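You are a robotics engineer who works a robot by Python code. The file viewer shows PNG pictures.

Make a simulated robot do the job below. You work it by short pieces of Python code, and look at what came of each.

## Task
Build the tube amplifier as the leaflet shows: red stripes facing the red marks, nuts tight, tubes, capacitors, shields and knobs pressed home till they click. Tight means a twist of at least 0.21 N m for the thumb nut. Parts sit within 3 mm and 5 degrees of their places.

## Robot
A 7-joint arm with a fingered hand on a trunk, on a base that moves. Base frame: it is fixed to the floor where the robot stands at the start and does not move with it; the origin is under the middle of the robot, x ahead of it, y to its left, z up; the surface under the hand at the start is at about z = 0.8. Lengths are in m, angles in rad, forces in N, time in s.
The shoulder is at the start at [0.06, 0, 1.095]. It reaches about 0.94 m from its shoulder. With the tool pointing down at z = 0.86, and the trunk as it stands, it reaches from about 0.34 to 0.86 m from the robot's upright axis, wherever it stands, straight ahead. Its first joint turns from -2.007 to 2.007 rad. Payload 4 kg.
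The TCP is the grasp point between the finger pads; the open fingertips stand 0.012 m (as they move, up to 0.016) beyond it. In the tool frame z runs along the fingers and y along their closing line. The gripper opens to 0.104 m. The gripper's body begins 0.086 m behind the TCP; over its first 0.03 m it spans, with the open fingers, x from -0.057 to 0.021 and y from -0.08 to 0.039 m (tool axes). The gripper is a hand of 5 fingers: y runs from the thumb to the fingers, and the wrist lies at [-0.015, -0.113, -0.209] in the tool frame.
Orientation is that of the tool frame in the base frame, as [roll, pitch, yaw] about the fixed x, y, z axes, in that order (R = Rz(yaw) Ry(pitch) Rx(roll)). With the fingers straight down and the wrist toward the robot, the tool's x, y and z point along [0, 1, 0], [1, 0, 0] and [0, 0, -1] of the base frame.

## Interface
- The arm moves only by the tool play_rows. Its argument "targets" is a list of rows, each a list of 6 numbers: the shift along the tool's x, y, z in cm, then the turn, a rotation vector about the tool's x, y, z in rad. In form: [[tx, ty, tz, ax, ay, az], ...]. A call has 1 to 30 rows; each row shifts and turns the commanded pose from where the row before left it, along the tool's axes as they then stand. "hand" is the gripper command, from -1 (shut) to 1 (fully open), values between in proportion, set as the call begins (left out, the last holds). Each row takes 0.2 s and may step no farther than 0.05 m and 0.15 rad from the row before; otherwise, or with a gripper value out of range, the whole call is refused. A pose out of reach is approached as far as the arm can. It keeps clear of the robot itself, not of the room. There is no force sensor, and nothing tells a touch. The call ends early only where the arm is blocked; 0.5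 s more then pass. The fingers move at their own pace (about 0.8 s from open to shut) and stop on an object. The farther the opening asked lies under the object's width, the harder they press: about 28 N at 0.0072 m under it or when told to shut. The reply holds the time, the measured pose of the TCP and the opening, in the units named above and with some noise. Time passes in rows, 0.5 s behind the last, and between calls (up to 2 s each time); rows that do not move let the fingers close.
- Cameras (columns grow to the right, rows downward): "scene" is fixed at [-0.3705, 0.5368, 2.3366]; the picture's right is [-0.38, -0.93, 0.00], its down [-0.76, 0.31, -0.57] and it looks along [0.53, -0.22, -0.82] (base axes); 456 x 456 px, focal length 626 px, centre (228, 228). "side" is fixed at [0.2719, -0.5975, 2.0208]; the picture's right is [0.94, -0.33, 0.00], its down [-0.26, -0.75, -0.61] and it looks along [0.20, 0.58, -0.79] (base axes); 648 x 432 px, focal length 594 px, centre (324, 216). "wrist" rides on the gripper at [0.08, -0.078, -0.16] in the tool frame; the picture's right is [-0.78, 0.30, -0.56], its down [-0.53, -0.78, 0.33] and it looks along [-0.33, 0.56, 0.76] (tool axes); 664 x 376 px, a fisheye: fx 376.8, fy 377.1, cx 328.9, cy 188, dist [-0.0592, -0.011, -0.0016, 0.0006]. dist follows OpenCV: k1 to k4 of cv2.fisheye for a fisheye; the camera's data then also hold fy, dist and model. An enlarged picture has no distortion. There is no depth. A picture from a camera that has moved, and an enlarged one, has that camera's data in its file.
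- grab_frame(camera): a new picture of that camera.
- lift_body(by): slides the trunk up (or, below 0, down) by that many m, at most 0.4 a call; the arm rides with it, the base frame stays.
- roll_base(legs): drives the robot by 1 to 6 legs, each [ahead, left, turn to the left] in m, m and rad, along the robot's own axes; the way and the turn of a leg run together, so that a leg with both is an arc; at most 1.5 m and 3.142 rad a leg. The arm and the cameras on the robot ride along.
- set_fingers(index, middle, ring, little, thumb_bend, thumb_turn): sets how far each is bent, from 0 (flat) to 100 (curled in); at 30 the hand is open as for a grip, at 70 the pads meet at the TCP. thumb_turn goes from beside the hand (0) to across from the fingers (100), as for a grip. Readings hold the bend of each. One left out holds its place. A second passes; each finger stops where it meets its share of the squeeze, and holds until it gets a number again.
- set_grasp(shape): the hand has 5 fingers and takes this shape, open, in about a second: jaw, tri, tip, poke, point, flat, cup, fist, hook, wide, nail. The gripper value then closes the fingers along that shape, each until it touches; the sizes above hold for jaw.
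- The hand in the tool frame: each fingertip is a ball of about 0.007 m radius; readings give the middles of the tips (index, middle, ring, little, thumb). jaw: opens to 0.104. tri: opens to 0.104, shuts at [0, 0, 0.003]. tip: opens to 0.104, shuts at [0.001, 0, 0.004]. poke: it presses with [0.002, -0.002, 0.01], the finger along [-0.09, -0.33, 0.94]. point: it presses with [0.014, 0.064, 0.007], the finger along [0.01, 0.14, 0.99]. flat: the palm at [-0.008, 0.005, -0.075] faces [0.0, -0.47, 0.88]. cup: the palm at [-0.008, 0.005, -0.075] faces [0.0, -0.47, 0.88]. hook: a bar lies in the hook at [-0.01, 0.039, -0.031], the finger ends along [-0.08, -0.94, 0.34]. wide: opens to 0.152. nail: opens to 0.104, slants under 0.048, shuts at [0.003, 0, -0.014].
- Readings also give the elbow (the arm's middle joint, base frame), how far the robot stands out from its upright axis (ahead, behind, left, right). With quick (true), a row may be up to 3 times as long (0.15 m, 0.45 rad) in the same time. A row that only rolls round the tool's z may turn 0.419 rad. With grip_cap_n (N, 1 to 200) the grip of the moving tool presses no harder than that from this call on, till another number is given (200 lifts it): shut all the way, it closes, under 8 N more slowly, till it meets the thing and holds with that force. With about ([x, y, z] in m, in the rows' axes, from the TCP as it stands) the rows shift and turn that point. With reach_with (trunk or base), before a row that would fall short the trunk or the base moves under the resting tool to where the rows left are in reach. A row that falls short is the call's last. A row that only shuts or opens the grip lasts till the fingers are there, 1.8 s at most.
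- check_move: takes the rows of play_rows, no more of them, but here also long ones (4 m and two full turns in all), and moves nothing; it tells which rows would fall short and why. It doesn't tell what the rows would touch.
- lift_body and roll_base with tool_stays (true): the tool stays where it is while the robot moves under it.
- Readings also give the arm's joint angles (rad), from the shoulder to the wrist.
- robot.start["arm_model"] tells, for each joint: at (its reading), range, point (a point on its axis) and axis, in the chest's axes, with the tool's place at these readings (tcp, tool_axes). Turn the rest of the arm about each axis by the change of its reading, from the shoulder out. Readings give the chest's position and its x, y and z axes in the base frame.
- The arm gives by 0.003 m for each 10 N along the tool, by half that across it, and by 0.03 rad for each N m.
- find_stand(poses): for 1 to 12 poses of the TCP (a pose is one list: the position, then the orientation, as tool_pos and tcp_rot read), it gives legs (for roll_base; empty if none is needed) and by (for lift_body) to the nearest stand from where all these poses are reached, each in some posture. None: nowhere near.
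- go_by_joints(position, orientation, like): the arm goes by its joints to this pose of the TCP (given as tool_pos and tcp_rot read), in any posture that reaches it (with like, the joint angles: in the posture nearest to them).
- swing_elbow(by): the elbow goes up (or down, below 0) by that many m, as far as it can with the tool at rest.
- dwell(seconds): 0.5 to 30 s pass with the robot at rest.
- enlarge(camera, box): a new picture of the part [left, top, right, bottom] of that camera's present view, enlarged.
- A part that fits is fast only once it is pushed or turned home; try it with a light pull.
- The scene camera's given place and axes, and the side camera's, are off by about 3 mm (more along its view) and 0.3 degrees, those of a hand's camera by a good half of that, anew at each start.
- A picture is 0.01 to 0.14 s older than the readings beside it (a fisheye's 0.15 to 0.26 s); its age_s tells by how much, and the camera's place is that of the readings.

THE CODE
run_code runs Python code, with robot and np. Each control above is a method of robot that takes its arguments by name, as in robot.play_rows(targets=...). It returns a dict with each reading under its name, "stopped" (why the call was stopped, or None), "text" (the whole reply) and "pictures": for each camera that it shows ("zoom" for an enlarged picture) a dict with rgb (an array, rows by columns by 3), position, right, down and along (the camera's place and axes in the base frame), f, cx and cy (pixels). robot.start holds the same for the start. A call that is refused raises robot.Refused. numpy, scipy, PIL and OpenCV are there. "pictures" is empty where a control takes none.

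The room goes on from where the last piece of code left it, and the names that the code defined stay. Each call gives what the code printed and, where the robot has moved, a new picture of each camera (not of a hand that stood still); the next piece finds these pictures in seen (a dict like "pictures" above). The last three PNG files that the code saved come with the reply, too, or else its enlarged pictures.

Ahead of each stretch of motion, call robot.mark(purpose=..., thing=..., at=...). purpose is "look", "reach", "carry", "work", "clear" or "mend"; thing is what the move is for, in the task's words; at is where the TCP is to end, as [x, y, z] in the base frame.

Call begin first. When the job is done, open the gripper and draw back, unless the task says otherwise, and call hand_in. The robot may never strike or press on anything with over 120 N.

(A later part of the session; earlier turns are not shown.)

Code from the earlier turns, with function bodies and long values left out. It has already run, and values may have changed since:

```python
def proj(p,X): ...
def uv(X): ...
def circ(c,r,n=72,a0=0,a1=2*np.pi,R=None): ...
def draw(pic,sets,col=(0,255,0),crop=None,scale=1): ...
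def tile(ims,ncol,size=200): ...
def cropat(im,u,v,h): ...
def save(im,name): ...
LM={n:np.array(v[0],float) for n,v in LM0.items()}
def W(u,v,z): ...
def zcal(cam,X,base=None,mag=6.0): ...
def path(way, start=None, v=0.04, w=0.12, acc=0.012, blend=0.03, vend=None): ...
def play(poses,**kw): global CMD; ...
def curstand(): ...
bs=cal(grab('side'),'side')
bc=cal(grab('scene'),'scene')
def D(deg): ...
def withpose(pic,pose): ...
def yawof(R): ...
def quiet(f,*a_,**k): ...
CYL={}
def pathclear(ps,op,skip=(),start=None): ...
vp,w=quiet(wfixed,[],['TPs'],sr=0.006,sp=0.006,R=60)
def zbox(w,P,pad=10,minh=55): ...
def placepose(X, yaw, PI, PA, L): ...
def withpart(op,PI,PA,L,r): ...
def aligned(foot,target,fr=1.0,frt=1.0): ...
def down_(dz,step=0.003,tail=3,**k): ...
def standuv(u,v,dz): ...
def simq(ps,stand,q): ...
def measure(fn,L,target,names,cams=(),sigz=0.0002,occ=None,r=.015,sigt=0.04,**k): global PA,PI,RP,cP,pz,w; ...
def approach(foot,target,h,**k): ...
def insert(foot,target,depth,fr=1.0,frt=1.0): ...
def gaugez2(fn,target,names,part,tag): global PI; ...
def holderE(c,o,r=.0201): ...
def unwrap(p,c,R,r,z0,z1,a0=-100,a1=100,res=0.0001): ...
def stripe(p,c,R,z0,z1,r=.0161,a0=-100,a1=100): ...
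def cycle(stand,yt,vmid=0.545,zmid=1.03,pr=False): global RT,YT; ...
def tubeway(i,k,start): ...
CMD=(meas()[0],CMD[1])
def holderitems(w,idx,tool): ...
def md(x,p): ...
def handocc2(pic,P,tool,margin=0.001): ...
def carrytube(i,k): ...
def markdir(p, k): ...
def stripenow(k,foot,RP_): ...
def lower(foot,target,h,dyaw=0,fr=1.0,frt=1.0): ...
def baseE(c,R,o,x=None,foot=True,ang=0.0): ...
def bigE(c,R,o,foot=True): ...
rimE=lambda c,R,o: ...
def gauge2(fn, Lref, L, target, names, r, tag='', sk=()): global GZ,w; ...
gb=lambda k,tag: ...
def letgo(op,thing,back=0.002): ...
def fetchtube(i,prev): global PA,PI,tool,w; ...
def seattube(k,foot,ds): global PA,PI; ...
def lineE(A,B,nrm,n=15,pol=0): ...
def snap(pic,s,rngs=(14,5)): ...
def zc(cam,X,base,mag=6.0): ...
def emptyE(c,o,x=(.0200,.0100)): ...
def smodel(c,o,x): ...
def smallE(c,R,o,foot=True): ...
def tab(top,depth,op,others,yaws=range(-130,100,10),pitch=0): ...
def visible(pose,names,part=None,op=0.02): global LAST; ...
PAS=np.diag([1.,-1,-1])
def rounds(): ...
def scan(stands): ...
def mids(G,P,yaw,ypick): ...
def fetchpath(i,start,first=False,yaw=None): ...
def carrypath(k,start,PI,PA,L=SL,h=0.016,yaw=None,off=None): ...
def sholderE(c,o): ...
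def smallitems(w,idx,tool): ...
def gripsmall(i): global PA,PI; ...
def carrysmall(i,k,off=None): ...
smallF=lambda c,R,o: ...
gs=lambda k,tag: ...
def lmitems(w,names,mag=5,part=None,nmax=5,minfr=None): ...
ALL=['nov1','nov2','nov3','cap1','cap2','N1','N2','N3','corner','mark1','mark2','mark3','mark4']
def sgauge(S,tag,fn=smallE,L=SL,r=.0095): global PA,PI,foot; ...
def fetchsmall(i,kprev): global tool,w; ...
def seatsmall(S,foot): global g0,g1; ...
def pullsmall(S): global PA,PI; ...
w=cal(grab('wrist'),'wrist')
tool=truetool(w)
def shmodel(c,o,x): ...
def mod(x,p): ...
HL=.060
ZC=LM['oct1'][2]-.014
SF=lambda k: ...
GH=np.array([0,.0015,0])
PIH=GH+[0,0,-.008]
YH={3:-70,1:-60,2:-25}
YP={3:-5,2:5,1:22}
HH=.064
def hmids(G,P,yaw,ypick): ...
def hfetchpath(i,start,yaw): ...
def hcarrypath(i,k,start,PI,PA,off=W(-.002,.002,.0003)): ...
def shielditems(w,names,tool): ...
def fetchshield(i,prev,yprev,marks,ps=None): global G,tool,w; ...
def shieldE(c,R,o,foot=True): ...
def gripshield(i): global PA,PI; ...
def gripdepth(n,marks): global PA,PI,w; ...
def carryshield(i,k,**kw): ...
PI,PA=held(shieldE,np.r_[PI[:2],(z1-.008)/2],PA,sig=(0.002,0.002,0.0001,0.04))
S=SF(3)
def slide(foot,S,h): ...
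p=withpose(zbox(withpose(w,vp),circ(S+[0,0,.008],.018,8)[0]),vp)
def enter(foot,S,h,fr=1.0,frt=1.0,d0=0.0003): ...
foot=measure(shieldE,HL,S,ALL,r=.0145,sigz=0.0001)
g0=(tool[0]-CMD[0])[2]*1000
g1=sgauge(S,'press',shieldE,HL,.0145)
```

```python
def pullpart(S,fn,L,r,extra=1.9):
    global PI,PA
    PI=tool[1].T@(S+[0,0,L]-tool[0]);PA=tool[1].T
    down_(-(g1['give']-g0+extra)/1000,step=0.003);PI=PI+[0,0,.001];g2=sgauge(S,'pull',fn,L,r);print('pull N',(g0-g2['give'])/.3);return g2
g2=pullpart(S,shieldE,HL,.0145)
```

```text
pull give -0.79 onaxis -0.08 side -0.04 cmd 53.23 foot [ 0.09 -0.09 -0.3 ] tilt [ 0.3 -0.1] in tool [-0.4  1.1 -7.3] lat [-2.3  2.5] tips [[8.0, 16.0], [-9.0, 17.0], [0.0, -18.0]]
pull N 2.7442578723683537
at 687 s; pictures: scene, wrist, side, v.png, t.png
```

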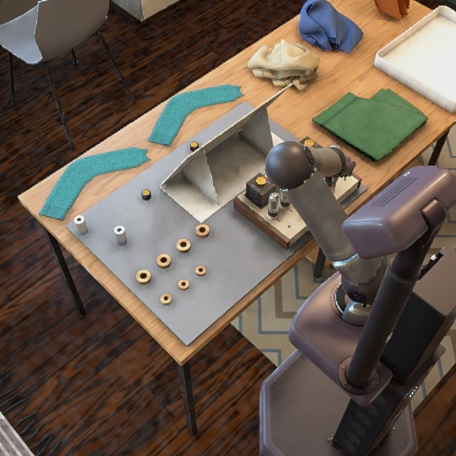

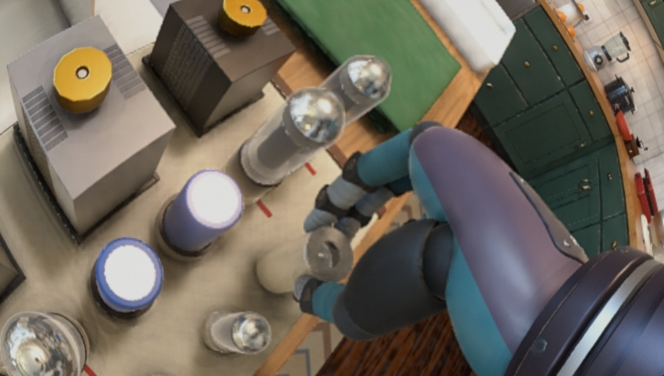

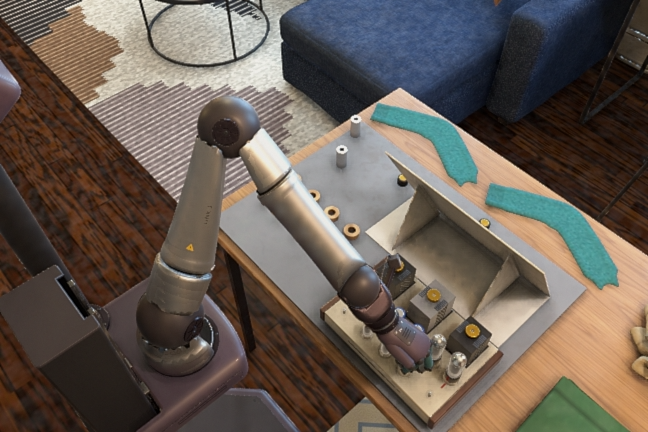

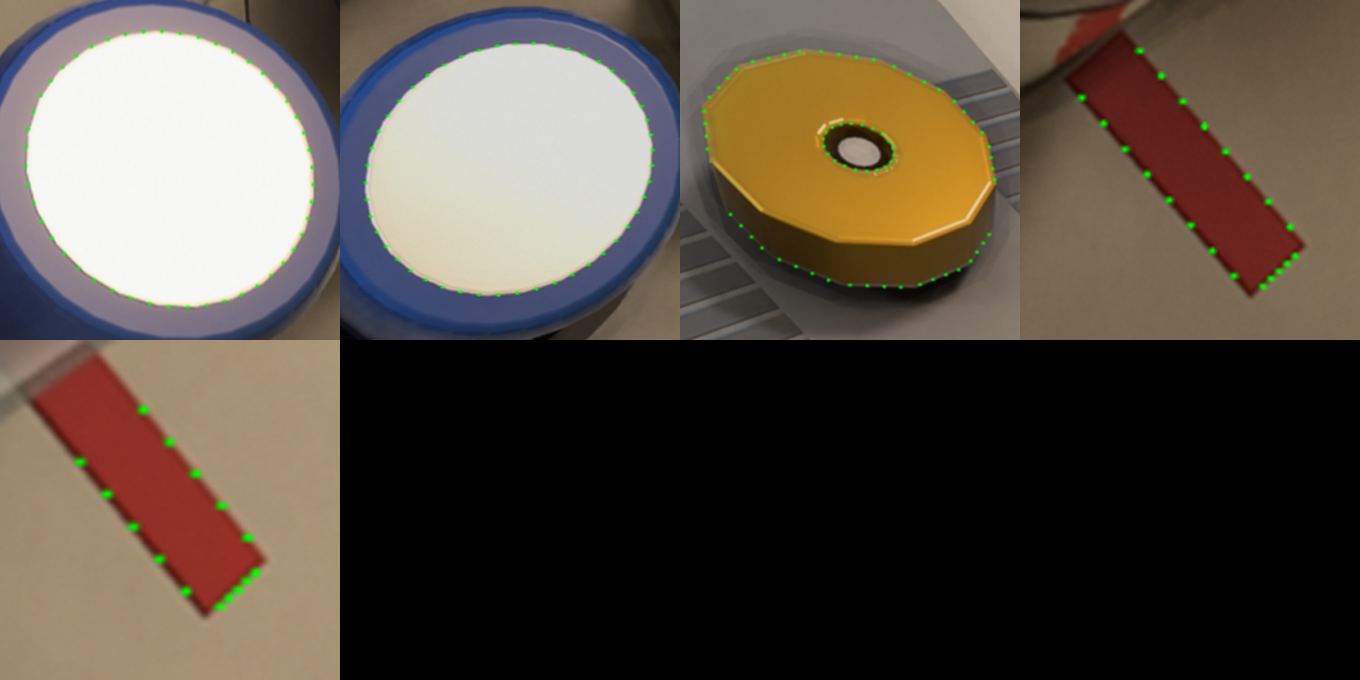

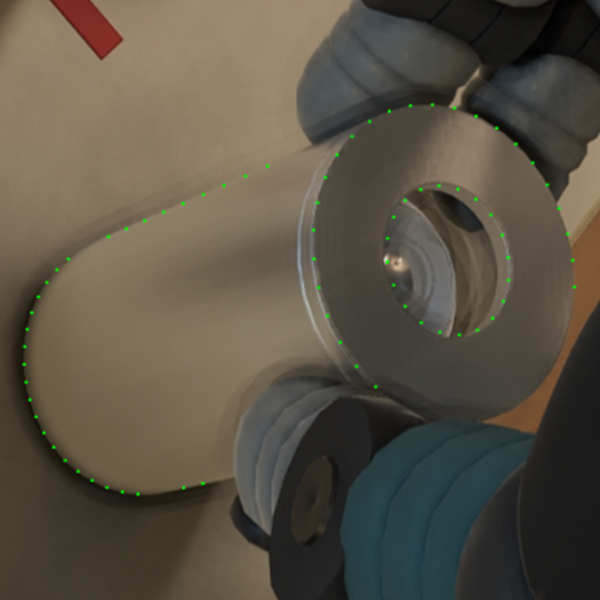

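```python
letgo(0.035,'shield',back=0.001)
g3=sgauge(S,'free',shieldE,HL,.0145);assert g3['onaxis']<0.7
CYL['n3']=(SF(3)+[0,0,HL],.0146,0)
fetchshield(2,'n3',YH[3],['bh1','bh2']);gripshield(2);z1=gripdepth('shield2',['bh1','bh2'])
```

```text
free give -0.84 onaxis -0.04 side -0.05 cmd 52.23 foot [-0.03 -0.04 -0.03] tilt [ 0.1 -0.1] in tool [ 1.   0.5 -8.6] lat [-1.5  1.4] tips [[8.0, 25.0], [-9.0, 25.0], [0.0, -26.0]]
[(3.5, 'shield2', 'index', 25), (13.5, 'o3', 'index', 0), (32.1, 'o1', 'index', 9), (35.5, 'o2', 'index', 8)] {'err': 0.06, 'clr': 0.14, 'j6': 0.18, 'dq': 0.17, 'mg': 0.31} [-0.91  1.21 -0.99  1.17  1.12  0.59 -0.23]
clock: 695.1 | stopped: None | gripper_width: 0.0353 | bend: [56.0, 56.0, 95.0, 96.0, 57.0, 100.0] | joint angles: [-0.894, 1.18, -0.979, 1.213, 1.171, 0.578, -0.302]
  uvz [-0.1468  0.7969  0.8875] err mm [1.  3.1 3.6] mrad [ 3.4 -4.5 -4.3] rows 29
  view fix mm [ 1.4  1.4 -1.3] mrad [-1.2  2.  -2.2] res 0.28
  tool vs cmd uvz [-1.6  4.6  2.2] mrad [ 2.9 -3.9 -6.1]  reading vs cmd [-2.5  2.1  3.6]
[-0.5711 -0.437  24.2132]
clock: 697.9 | stopped: None | gripper_width: 0.0181 | bend: [63.0, 62.0, 100.0, 100.0, 62.0, 100.0] | joint angles: [-0.873, 1.208, -0.934, 1.208, 1.19, 0.534, -0.333]
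  uvz [-0.1462  0.7968  0.8621] err mm [0.5 2.9 2.4] mrad [ 1.9 -8.4 -2.4] rows 3
[[0.0086, 0.0163, 0.0036], [-0.0086, 0.0171, 0.0048], [-0.0246, -0.0072, -0.0639], [-0.0356, -0.0072, -0.0686], [0.0, -0.0178, 0.003]]
  in tool [ 0.34  1.19 -8.01] axis in tool deg [-0.61  1.03] res 0.27
depth by landmarks -7.49 by scale [ 0.48  1.04 -8.17]
at 698 s; pictures: scene, wrist, side, v.png, t.png
```

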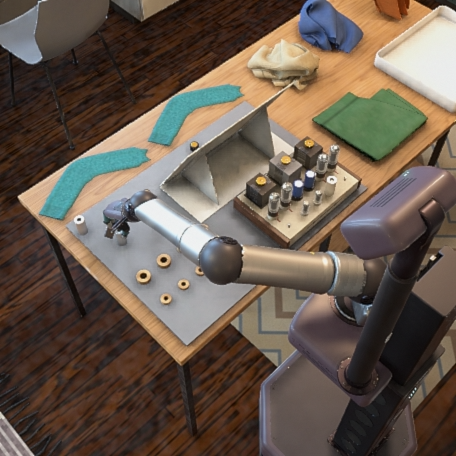

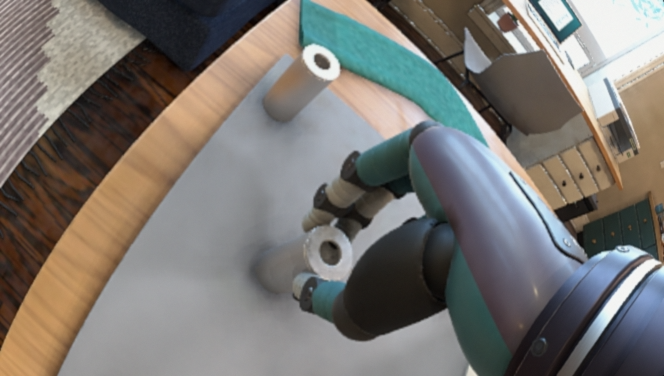

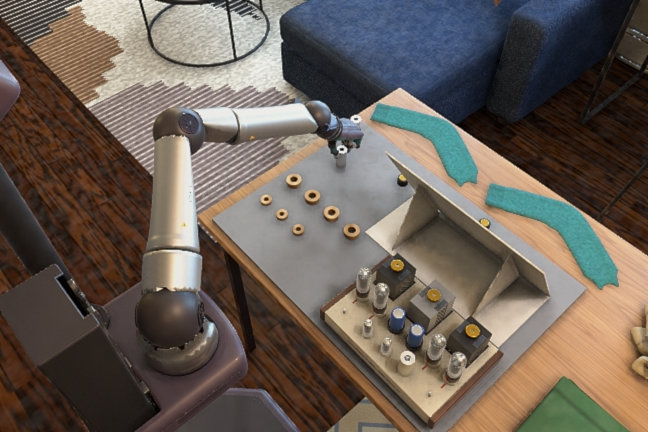

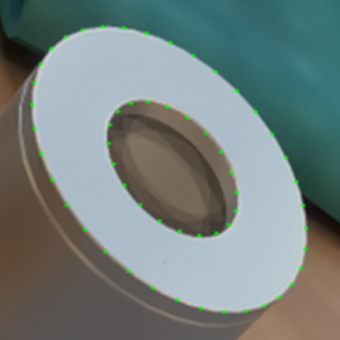

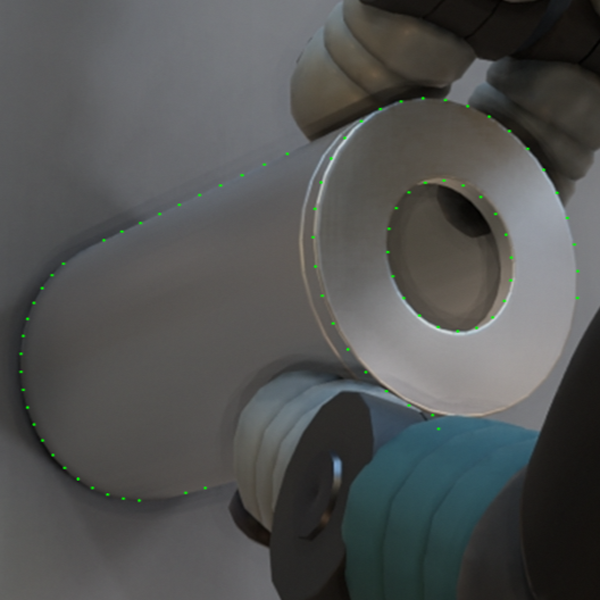

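```python
ZKN={(c_,n):zcal(c_,LM[n]-[0,0,.008],{'scene':bc,'side':bs}[c_],6) for c_ in('scene','side') for n in('knobL','knobR')}
ZCH=[zcal(c_,LM['nov2']+[0,0,.02],{'scene':bc,'side':bs}[c_],4) for c_ in('scene','side')]
r=carryshield(2,1);S=SF(1)
foot=measure(shieldE,HL,S,ALL,r=.0145,sigz=0.0001)
save(tile([cropat(z['rgb'],*proj(z,LM[n]-[0,0,.008]),70) for (c_,n),z in ZKN.items()]+[z['rgb'] for z in ZCH],3,520),'z.png')
```

```text
[(31.9, 'o1', 'part', 17), (32.2, 'n2', 'part', 22), (33.3, 'o2', 'part', 20), (59.1, 'board', 'palm', 8)] {'err': 0.02, 'clr': 0.14, 'j6': 0.41, 'dq': 0.13, 'mg': 0.29} [-1.08  0.73 -1.64  2.33  0.91  0.41 -0.09]
clock: 704.0 | stopped: None | gripper_width: 0.0188 | bend: [63.0, 63.0, 100.0, 100.0, 62.0, 100.0] | joint angles: [-0.99, 0.686, -1.602, 2.314, 0.958, 0.387, -0.182]
  uvz [0.2842 0.4761 0.9752] err mm [1.2 2.9 0.4] mrad [ 2.2 -6.3 -1.7] rows 26
  view fix mm [-1.4  0.2  0.5] mrad [-0.4 -0.9 -3.4] res 0.28
  tool vs cmd uvz [-2.7  1.   1.6] mrad [ 1.3 -4.8 -4.2]  reading vs cmd [-2.2  2.2  0.4]
  foot rel target [-0.59 -0.85 65.36] top [ -1.46  -1.18 125.35] axis uv deg [-0.83 -0.31] in tool [ 0.63  0.44 -8.04] [-0.24  0.33] res 0.32
at 704 s; pictures: scene, wrist, side, v.png, t.png, z.png
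```

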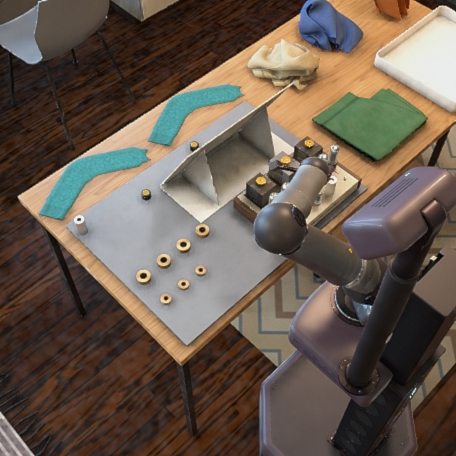

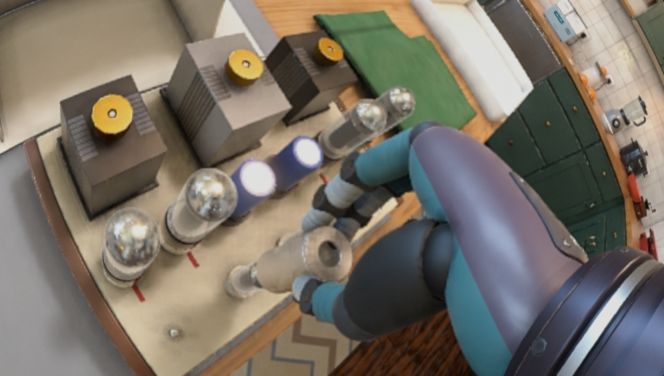

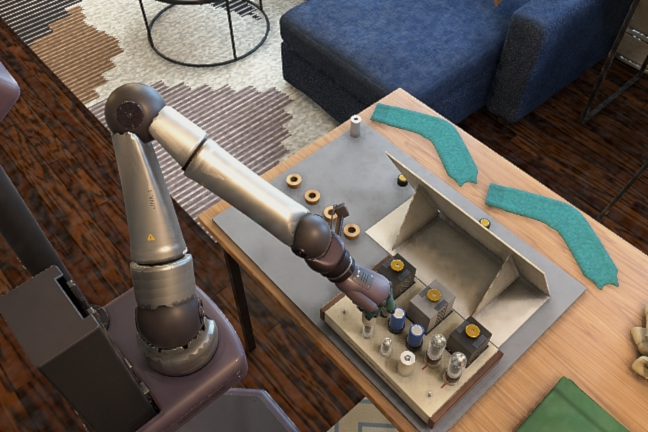

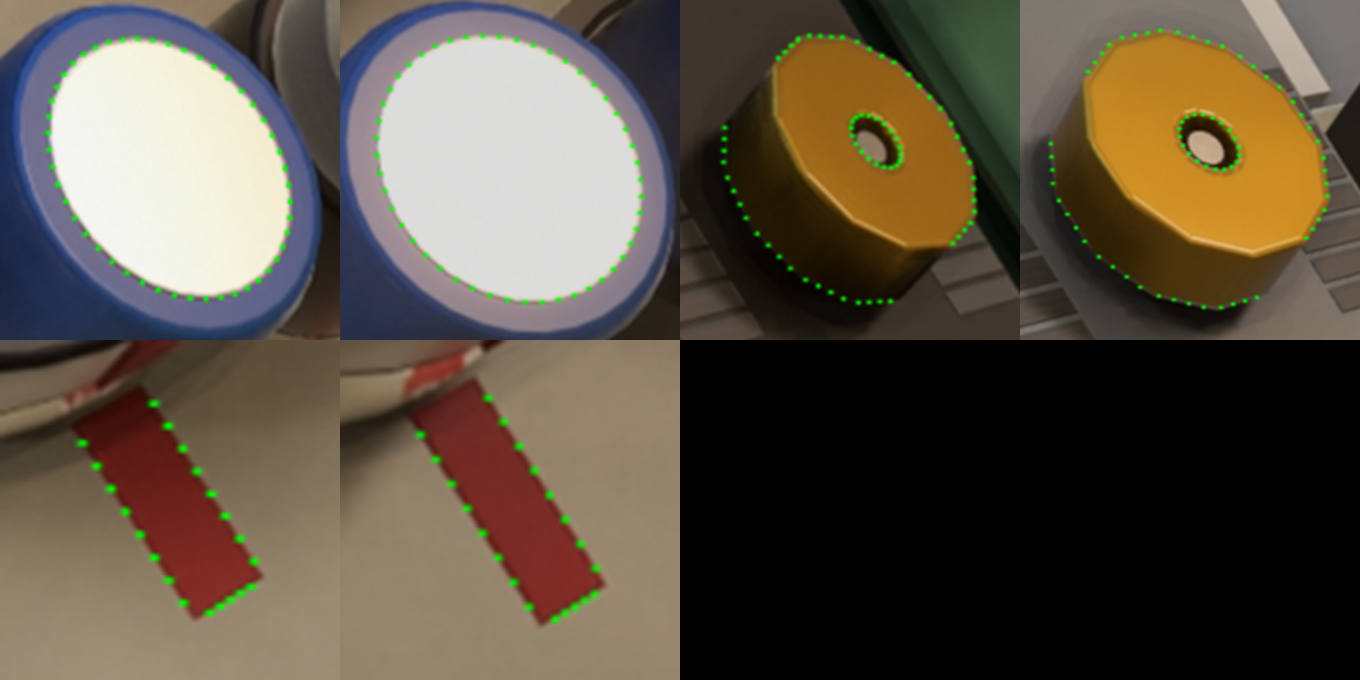

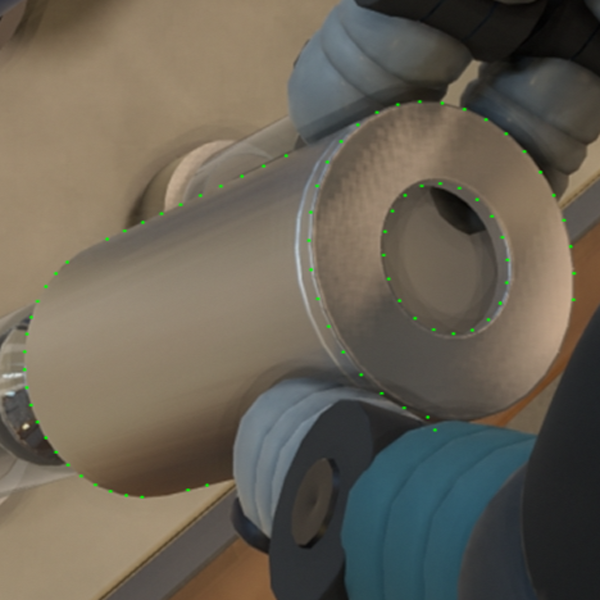

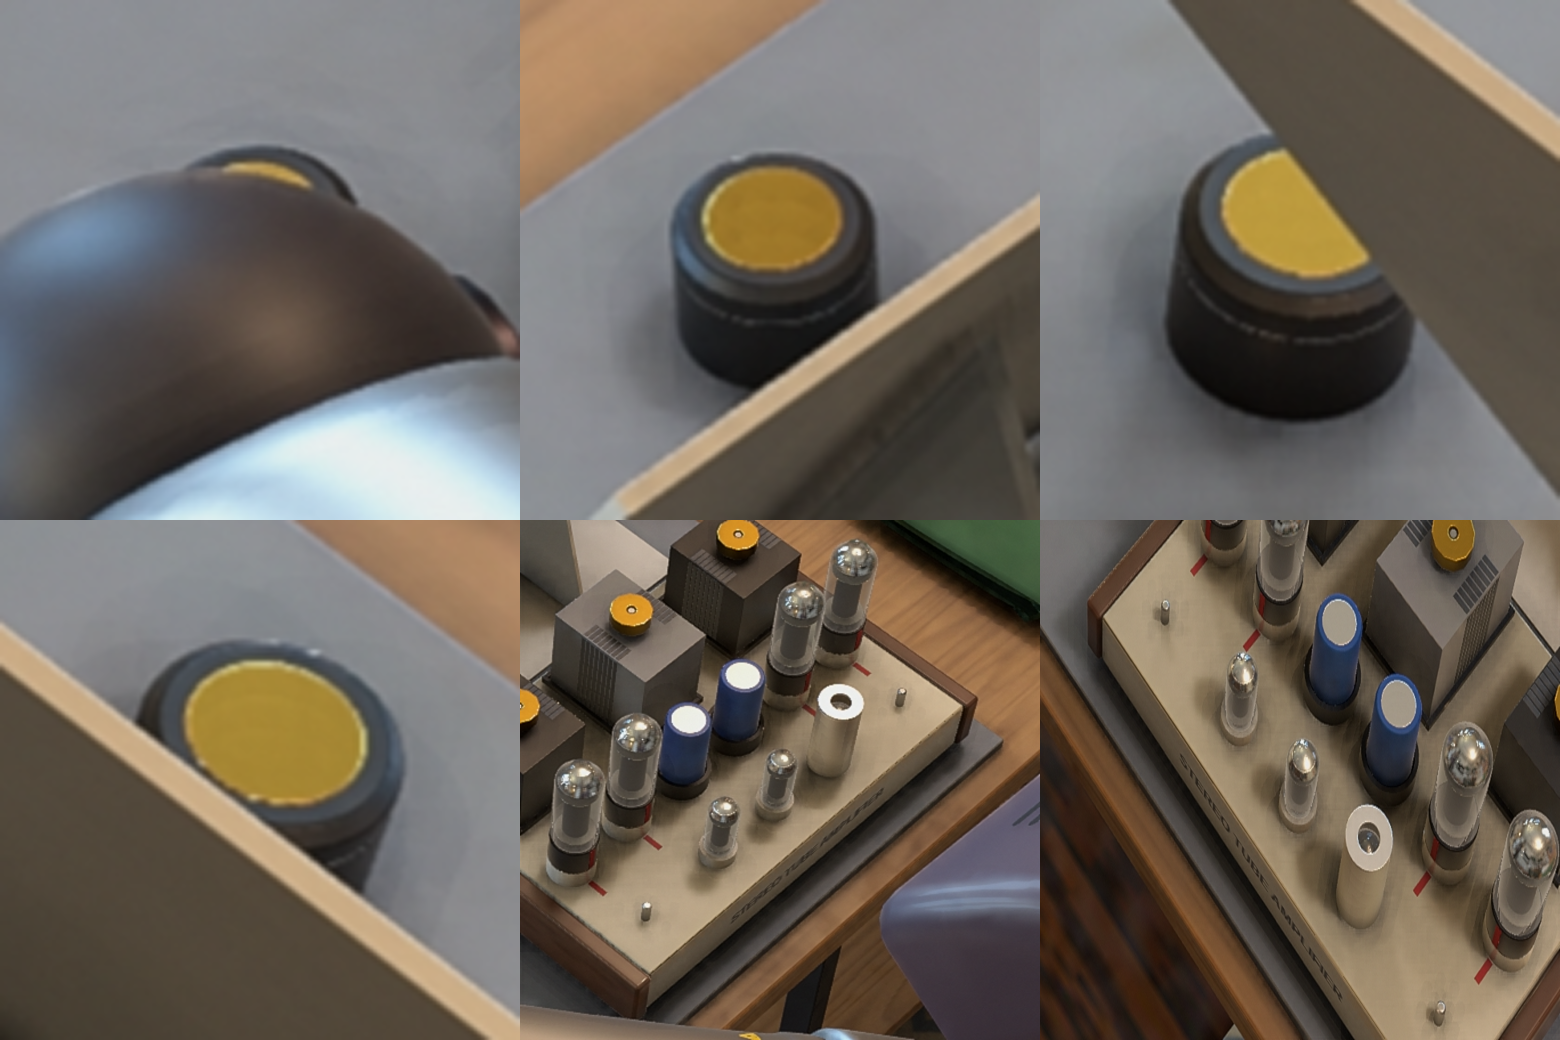

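```python
def overshield(S,foot):
    global g0
    slide(foot+W(-.0002,.0008,0),S,0.0145)
    foot=measure(shieldE,HL,S,ALL,r=.0145,sigz=0.0001)
    assert np.linalg.norm((foot-S)[:2])<0.0025 and abs(foot[2]-S[2]-0.013)<0.0025
    enter(foot,S,0.005)
    foot=measure(shieldE,HL,S,ALL,r=.0145,sigz=0.0001);g0=(tool[0]-CMD[0])[2]*1000;return foot
foot=overshield(S,foot)
```

```text
view fix mm [-1.5  0.3 -0.1] mrad [ 0.8  2.3 -1. ] res 0.32
  tool vs cmd uvz [-2.2  2.  -0.5] mrad [ 4.4 -5.1 -3.5]  reading vs cmd [-1.9  2.8  1.6]
  foot rel target [ 0.42  0.43 12.38] top [ 0.34  0.53 72.38] axis uv deg [-0.07  0.09] in tool [ 1.06  0.34 -8.02] [0.03 0.22] res 0.24
  view fix mm [-1.  -0.8 -0.4] mrad [ 2.1 -2.3 -3.2] res 0.35
  tool vs cmd uvz [-2.1  1.9 -0. ] mrad [ 3.  -5.3 -3.7]  reading vs cmd [-0.9  3.1  0.7]
  foot rel target [ 0.33 -0.56  5.42] top [ 0.66 -1.09 65.42] axis uv deg [ 0.31 -0.5 ] in tool [-0.04  0.3  -8.02] [-0.62  0.3 ] res 0.23
at 708 s; pictures: scene, wrist, side, v.png, t.png
```

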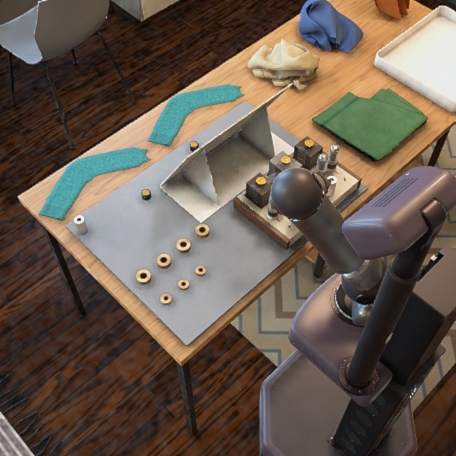

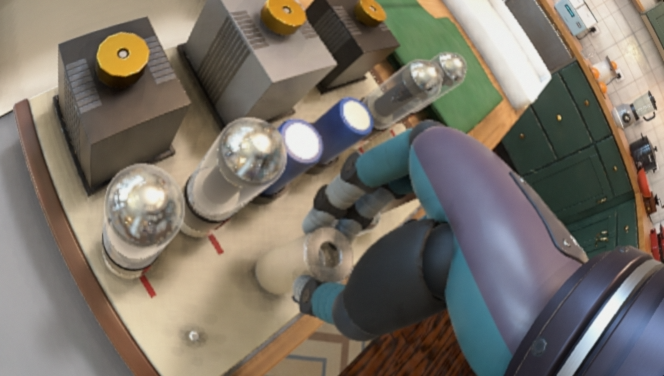

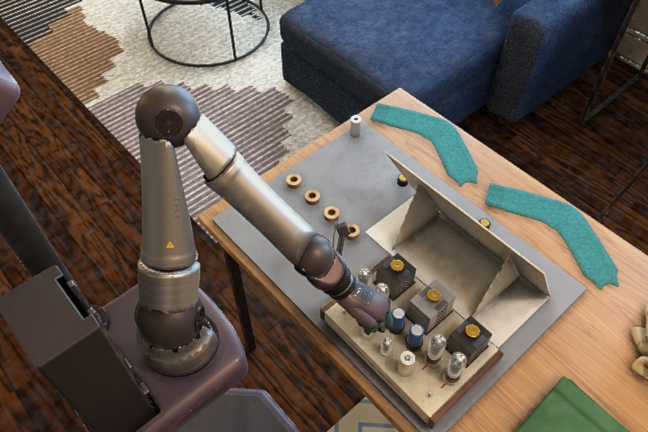

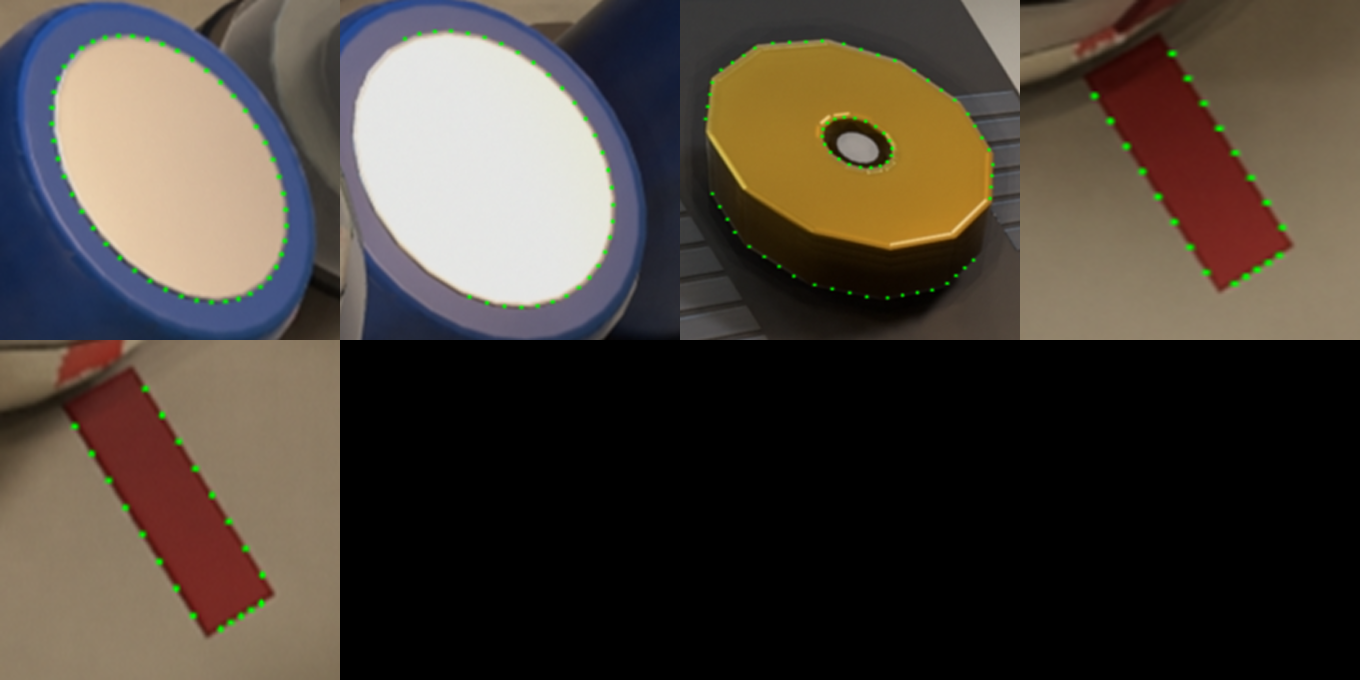

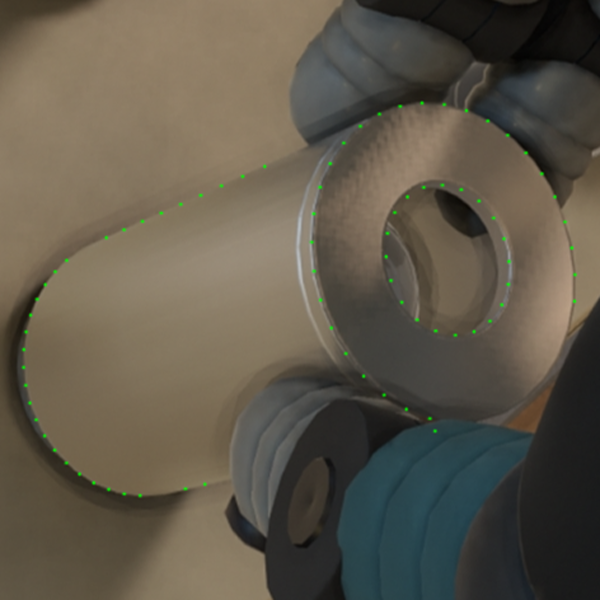

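```python
def pressshield(S,foot):
    global g1
    robot.mark(purpose='work',thing='shield',at=[float(x) for x in CMD[0]-[0,0,foot[2]-S[2]]])
    lower(foot,S,-0.0045,fr=0.5,frt=0.5);g1=sgauge(S,'press',shieldE,HL,.0145);print('force',(g1['give']-g0)/.3)
    assert g1['onaxis']<0.7
    return pullpart(S,shieldE,HL,.0145,2.1)
g2=pressshield(S,foot)
wv=withpose(w,vp);ZSF=[withpose(zbox(wv,circ(LM['shaft1']-[0,0,.007],.01,8)[0],pad=4,minh=40),vp)]
```

```text
press give 3.21 onaxis 0.10 side -0.08 cmd 47.52 foot [ 0.23 -0.15 -0.39] tilt [0.2 0. ] in tool [-0.3 -0.  -8.9] lat [-1.8  2.6] tips [[8.0, 15.0], [-10.0, 16.0], [0.0, -19.0]]
force 10.843219993907546
pull give -0.91 onaxis 0.06 side -0.07 cmd 52.87 foot [ 0.22 -0.14 -0.4 ] tilt [ 0.1 -0.1] in tool [-0.2  0.5 -7.6] lat [-2.3  2.2] tips [[9.0, 15.0], [-10.0, 16.0], [0.0, -19.0]]
pull N 2.8744977537353833
at 711 s; pictures: scene, wrist, side, v.png, t.png
```

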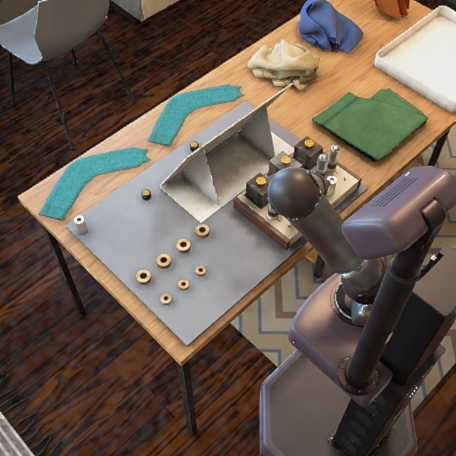

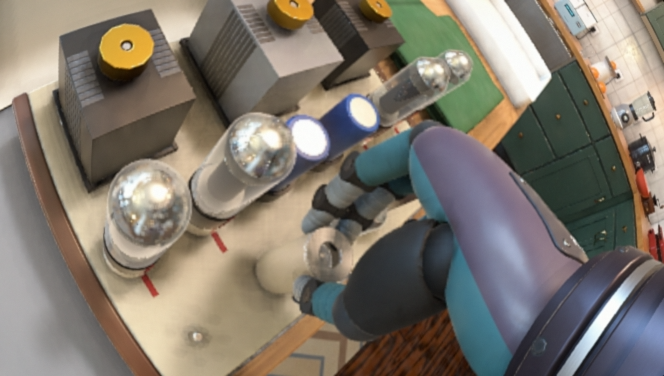

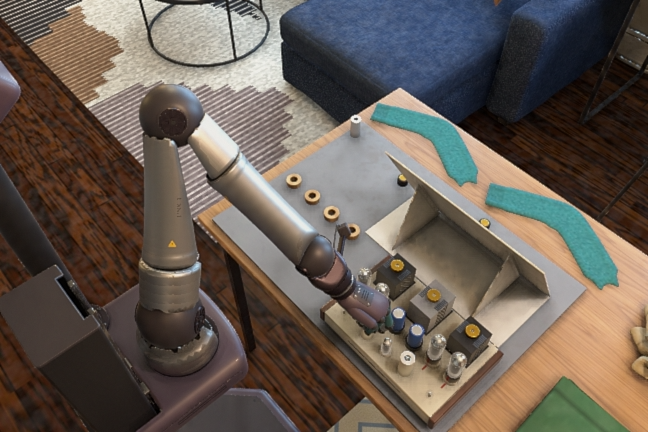

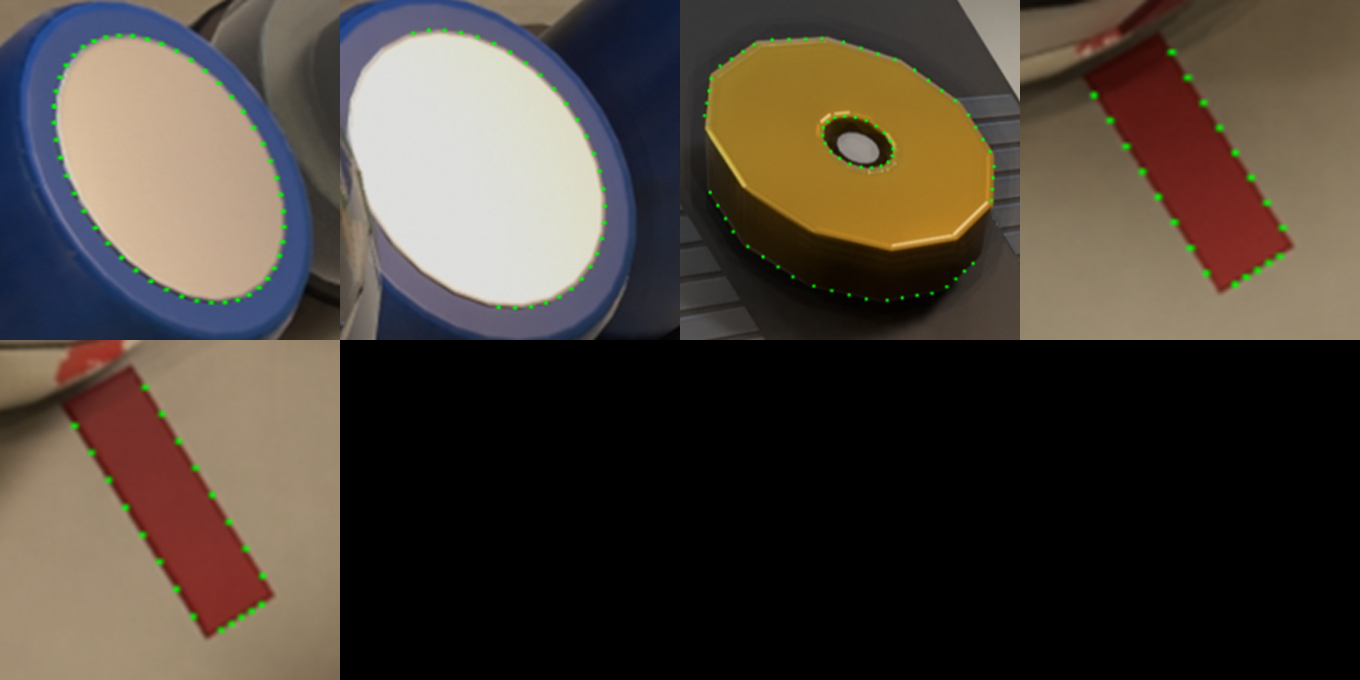

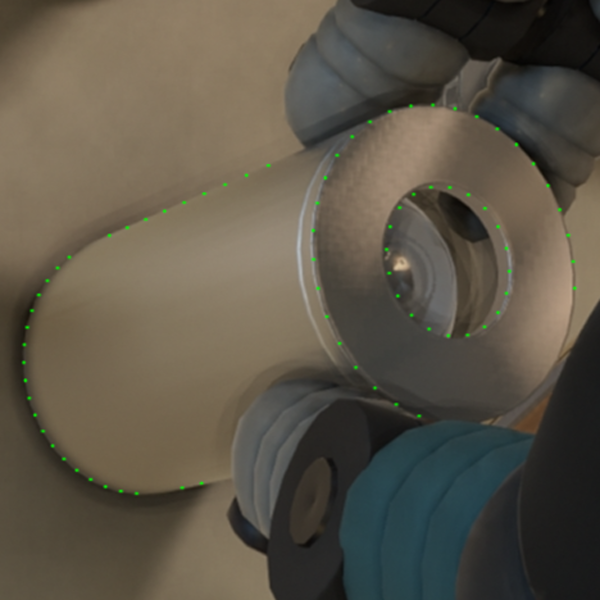

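```python
letgo(0.035,'shield',back=0.001)
g3=sgauge(S,'free',shieldE,HL,.0145);CYL['n1']=(SF(1)+[0,0,HL],.0146,0)
KL=.0206;GK=np.array([0,.0015,0]);PIK=GK+[0,0,-.005];YKP={'knobL':-25,'knobR':-65};YK={1:-55,2:-60}
KF=lambda k:LM['shaft%d'%k]*[1,1,0]+[0,0,ZC]
def fm(m): return {a_:round(float(x),2) for a_,x in m.items()}
def far_shield(start):
    R=D(YP[1]);G=LM['shield1']-[0,0,.008]-R@GH;Gc=G-W(-0.001,0.0050,0.003)
    return G,path([(W(0.04,0.58,0.985),D(-15)),(Gc+W(0.03,-0.05,0.08),R),(Gc+[0,0,0.05],R),(Gc+[0,0,0.025],R,0.02)],start=start,v=0.04,w=0.11,acc=0.008,blend=0.04)
def kLmids(G,P):
    return [(G+W(-0.035,-0.02,0.065),D(YKP['knobL'])),(W(-0.035,0.68,0.945),D(-25)),(W(0.08,0.51,0.965),D(-45))]
def kLfetch(start):
    R=D(YKP['knobL']);G=LM['knobL']-[0,0,.005]-R@GK;Gc=G-W(-0.001,0.0050,0.003);sp=uv(start[0])
    A=[(start[0]+[0,0,0.055],start[1],0.02),(W(sp[0]-0.05,0.465,0.99),start[1]),(W(0.15,0.48,0.99),D(-25)),(W(-0.035,0.66,0.95),D(-25)),(Gc+W(-0.035,-0.02,0.075),R),(Gc+W(-0.004,0,0.04),R),(Gc+[0,0,0.022],R,0.02)]
    return G,path(A,start=start,v=0.04,w=0.11,acc=0.008,blend=0.04)
def kLcarry(start,PI,PA,off=W(-.002,.002,.0003),h=0.021):
    P,Rp=placepose(KF(1)+[0,0,h],YK[1],PI,PA,KL);P=P-off;p,R=start
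    C=[(p+W(-0.002,0,0.025),R,0.016)]+kLmids(p,P)+[(P+W(-0.025,-0.014,0.05),Rp),(P+W(-0.003,-0.002,0.022),Rp),(P,Rp,0.012)]
    return P,path(C,start=start,v=0.04,w=0.11,acc=0.008,blend=0.035)
def simB(u_,v_,dz,verbose=False):
    CYLb=dict(CYL);q=np.array(LAST['joint angles']);s0=curstand();s1=standuv(u_,v_,dz);o=[]
    try:
        ps=path([(CMD[0]+[0,0,0.06],CMD[1],0.02),(W(0.265,0.468,1.0),CMD[1])],v=0.03,acc=0.008,blend=0.02);q,m=simq(ps,s0,q)
        st_=(ps[-1][0]+np.array([s1[0]-s0[0],s1[1]-s0[1],s1[3]-s0[3]]),ps[-1][1])
        def leg(name,ps,HP,skip):
            nonlocal q
            q,m=simq(ps,s1,q);o.append('%s j6 %.2f mg %.2f clr %.2f dq %.2f err %.1f'%(name,m['j6'],m['mg'],m['clr'],m['dq'],m['err']))
            if verbose: print(name,len(ps),pathclear(ps,HP,skip,start=st_),q.round(2))
        G,ps=far_shield(st_);leg('fs',ps+[(G,D(YP[1]))],.035,());st_=(G,D(YP[1]));CYL.pop('shield1')
        P,ps=hcarrypath(1,2,st_,PIH,PAS);ps+=[(P-[0,0,HH*t],ps[-1][1]) for t in(.3,.6,1)];leg('cs',ps,withpart(.025,PIH,PAS,HL,.0146),('mat','n2','chassis'));st_=ps[-1];CYL['n2']=(SF(2)+[0,0,HL],.0146,0)
        G,ps=kLfetch(st_);leg('fk',ps+[(G,ps[-1][1])],.036,('n2','mat'));st_=(G,ps[-1][1]);CYL.pop('knobL')
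        P,ps=kLcarry(st_,PIK,PAS);ps+=[(P-[0,0,.02],ps[-1][1])];leg('ck',ps,withpart(.026,PIK,PAS,KL+.002,.015),('mat','chassis'))
    finally: CYL.clear();CYL.update(CYLb)
    print((u_,v_,dz),' | '.join(o),q.round(2));return q,ps[-1]
for c_ in[(.04,.125,-.007),(.0,.11,-.007),(.04,.10,-.007),(-.02,.09,-.007),(.08,.13,-.007),(.04,.125,.06)]: simB(*c_)
_=simB(.02,.11,-.007,True)
```

```text
free give -0.13 onaxis 0.06 side -0.01 cmd 51.87 foot [ 0.24 -0.08 -0.42] tilt [ 0.2 -0. ] in tool [ 0.   0.8 -7.8] lat [-2.3  2. ] tips [[9.0, 25.0], [-9.0, 25.0], [-0.0, -25.0]]
(0.04, 0.125, -0.007) fs j6 0.29 mg 0.33 clr 0.13 dq 0.18 err 0.0 | cs j6 0.03 mg 0.00 clr 0.12 dq 0.51 err 78.7 | fk j6 0.03 mg 0.00 clr 0.02 dq 0.70 err 70.7 | ck j6 0.37 mg 0.15 clr 0.02 dq 0.21 err 0.1 [ 0.67  0.36  0.28  2.47 -2.14  0.48  2.59]
(0.0, 0.11, -0.007) fs j6 0.28 mg 0.33 clr 0.13 dq 0.18 err 0.1 | cs j6 0.29 mg 0.23 clr 0.12 dq 0.41 err 0.1 | fk j6 0.26 mg 0.28 clr 0.04 dq 0.52 err 0.1 | ck j6 0.06 mg 0.23 clr 0.04 dq 0.43 err 0.1 [ 0.31  0.41 -0.24  2.38  0.68 -0.28 -0.26]
(0.04, 0.1, -0.007) fs j6 0.32 mg 0.33 clr 0.13 dq 0.20 err 0.1 | cs j6 0.03 mg 0.00 clr 0.12 dq 0.52 err 83.6 | fk j6 0.03 mg 0.00 clr 0.04 dq 0.24 err 75.6 | ck j6 0.03 mg 0.22 clr 0.04 dq 0.24 err 0.1 [-0.1   0.43 -0.51  2.4   0.76 -0.24 -0.14]
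(-0.02, 0.09, -0.007) fs j6 0.29 mg 0.33 clr 0.13 dq 0.19 err 0.1 | cs j6 0.38 mg 0.38 clr 0.12 dq 0.18 err 0.1 | fk j6 0.20 mg 0.36 clr 0.04 dq 0.29 err 0.1 | ck j6 0.02 mg 0.31 clr 0.04 dq 0.30 err 0.1 [ 0.33  0.45 -0.24  2.29  0.71 -0.24 -0.3 ]
(0.08, 0.13, -0.007) fs j6 0.34 mg 0.32 clr 0.13 dq 0.18 err 0.1 | cs j6 0.06 mg 0.00 clr 0.12 dq 0.52 err 61.1 | fk j6 0.02 mg 0.00 clr 0.04 dq 0.23 err 45.3 | ck j6 0.02 mg 0.11 clr 0.04 dq 0.28 err 0.1 [-0.4   0.41 -0.68  2.53  0.77 -0.26 -0.02]
(0.04, 0.125, 0.06) fs j6 0.02 mg 0.30 clr 0.13 dq 0.41 err 0.1 | cs j6 0.01 mg 0.15 clr 0.12 dq 0.28 err 0.1 | fk j6 0.01 mg 0.13 clr 0.01 dq 0.31 err 0.1 | ck j6 0.61 mg 0.12 clr 0.01 dq 0.17 err 0.1 [ 0.9   0.73  0.49  2.44  0.76 -0.81 -0.43]
fs 24 [(-0.5, 'shield1', 'middle', 23), (44.7, 'o1', 'index', 0), (49.5, 'board', 'palm', 12)] [-0.47  1.35 -0.72  0.66  1.05  0.7  -0.52]
cs 30 [(10.6, 'cap2', 'index', 29), (16.8, 'n3', 'middle', 29), (23.0, 'n1', 'part', 22), (31.1, 'o1', 'part', 20)] [-1.59 -0.31 -2.45  2.12  0.36  0.06 -0.94]
fk 26 [(-0.1, 'knobL', 'index', 25), (7.6, 'cap2', 'index', 0), (17.3, 'n3', 'middle', 1), (28.2, 'board', 'palm', 18)] [-0.45  1.29 -0.82  1.06  0.77  0.48  0.19]
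ck 23 [(8.4, 'n1', 'middle', 22), (13.0, 'o2', 'index', 20), (16.1, 'board', 'little', 0), (18.7, 'o1', 'index', 19)] [-0.08  0.45 -0.58  2.41  0.42 -0.23  0.13]
(0.02, 0.11, -0.007) fs j6 0.29 mg 0.33 clr 0.13 dq 0.18 err 0.1 | cs j6 0.06 mg 0.00 clr 0.12 dq 0.46 err 92.9 | fk j6 0.06 mg 0.00 clr 0.04 dq 0.45 err 83.1 | ck j6 0.01 mg 0.21 clr 0.04 dq 0.28 err 0.1 [-0.08  0.45 -0.58  2.41  0.42 -0.23  0.13]
at 713 s; pictures: scene, wrist, side, v.png, t.png
```

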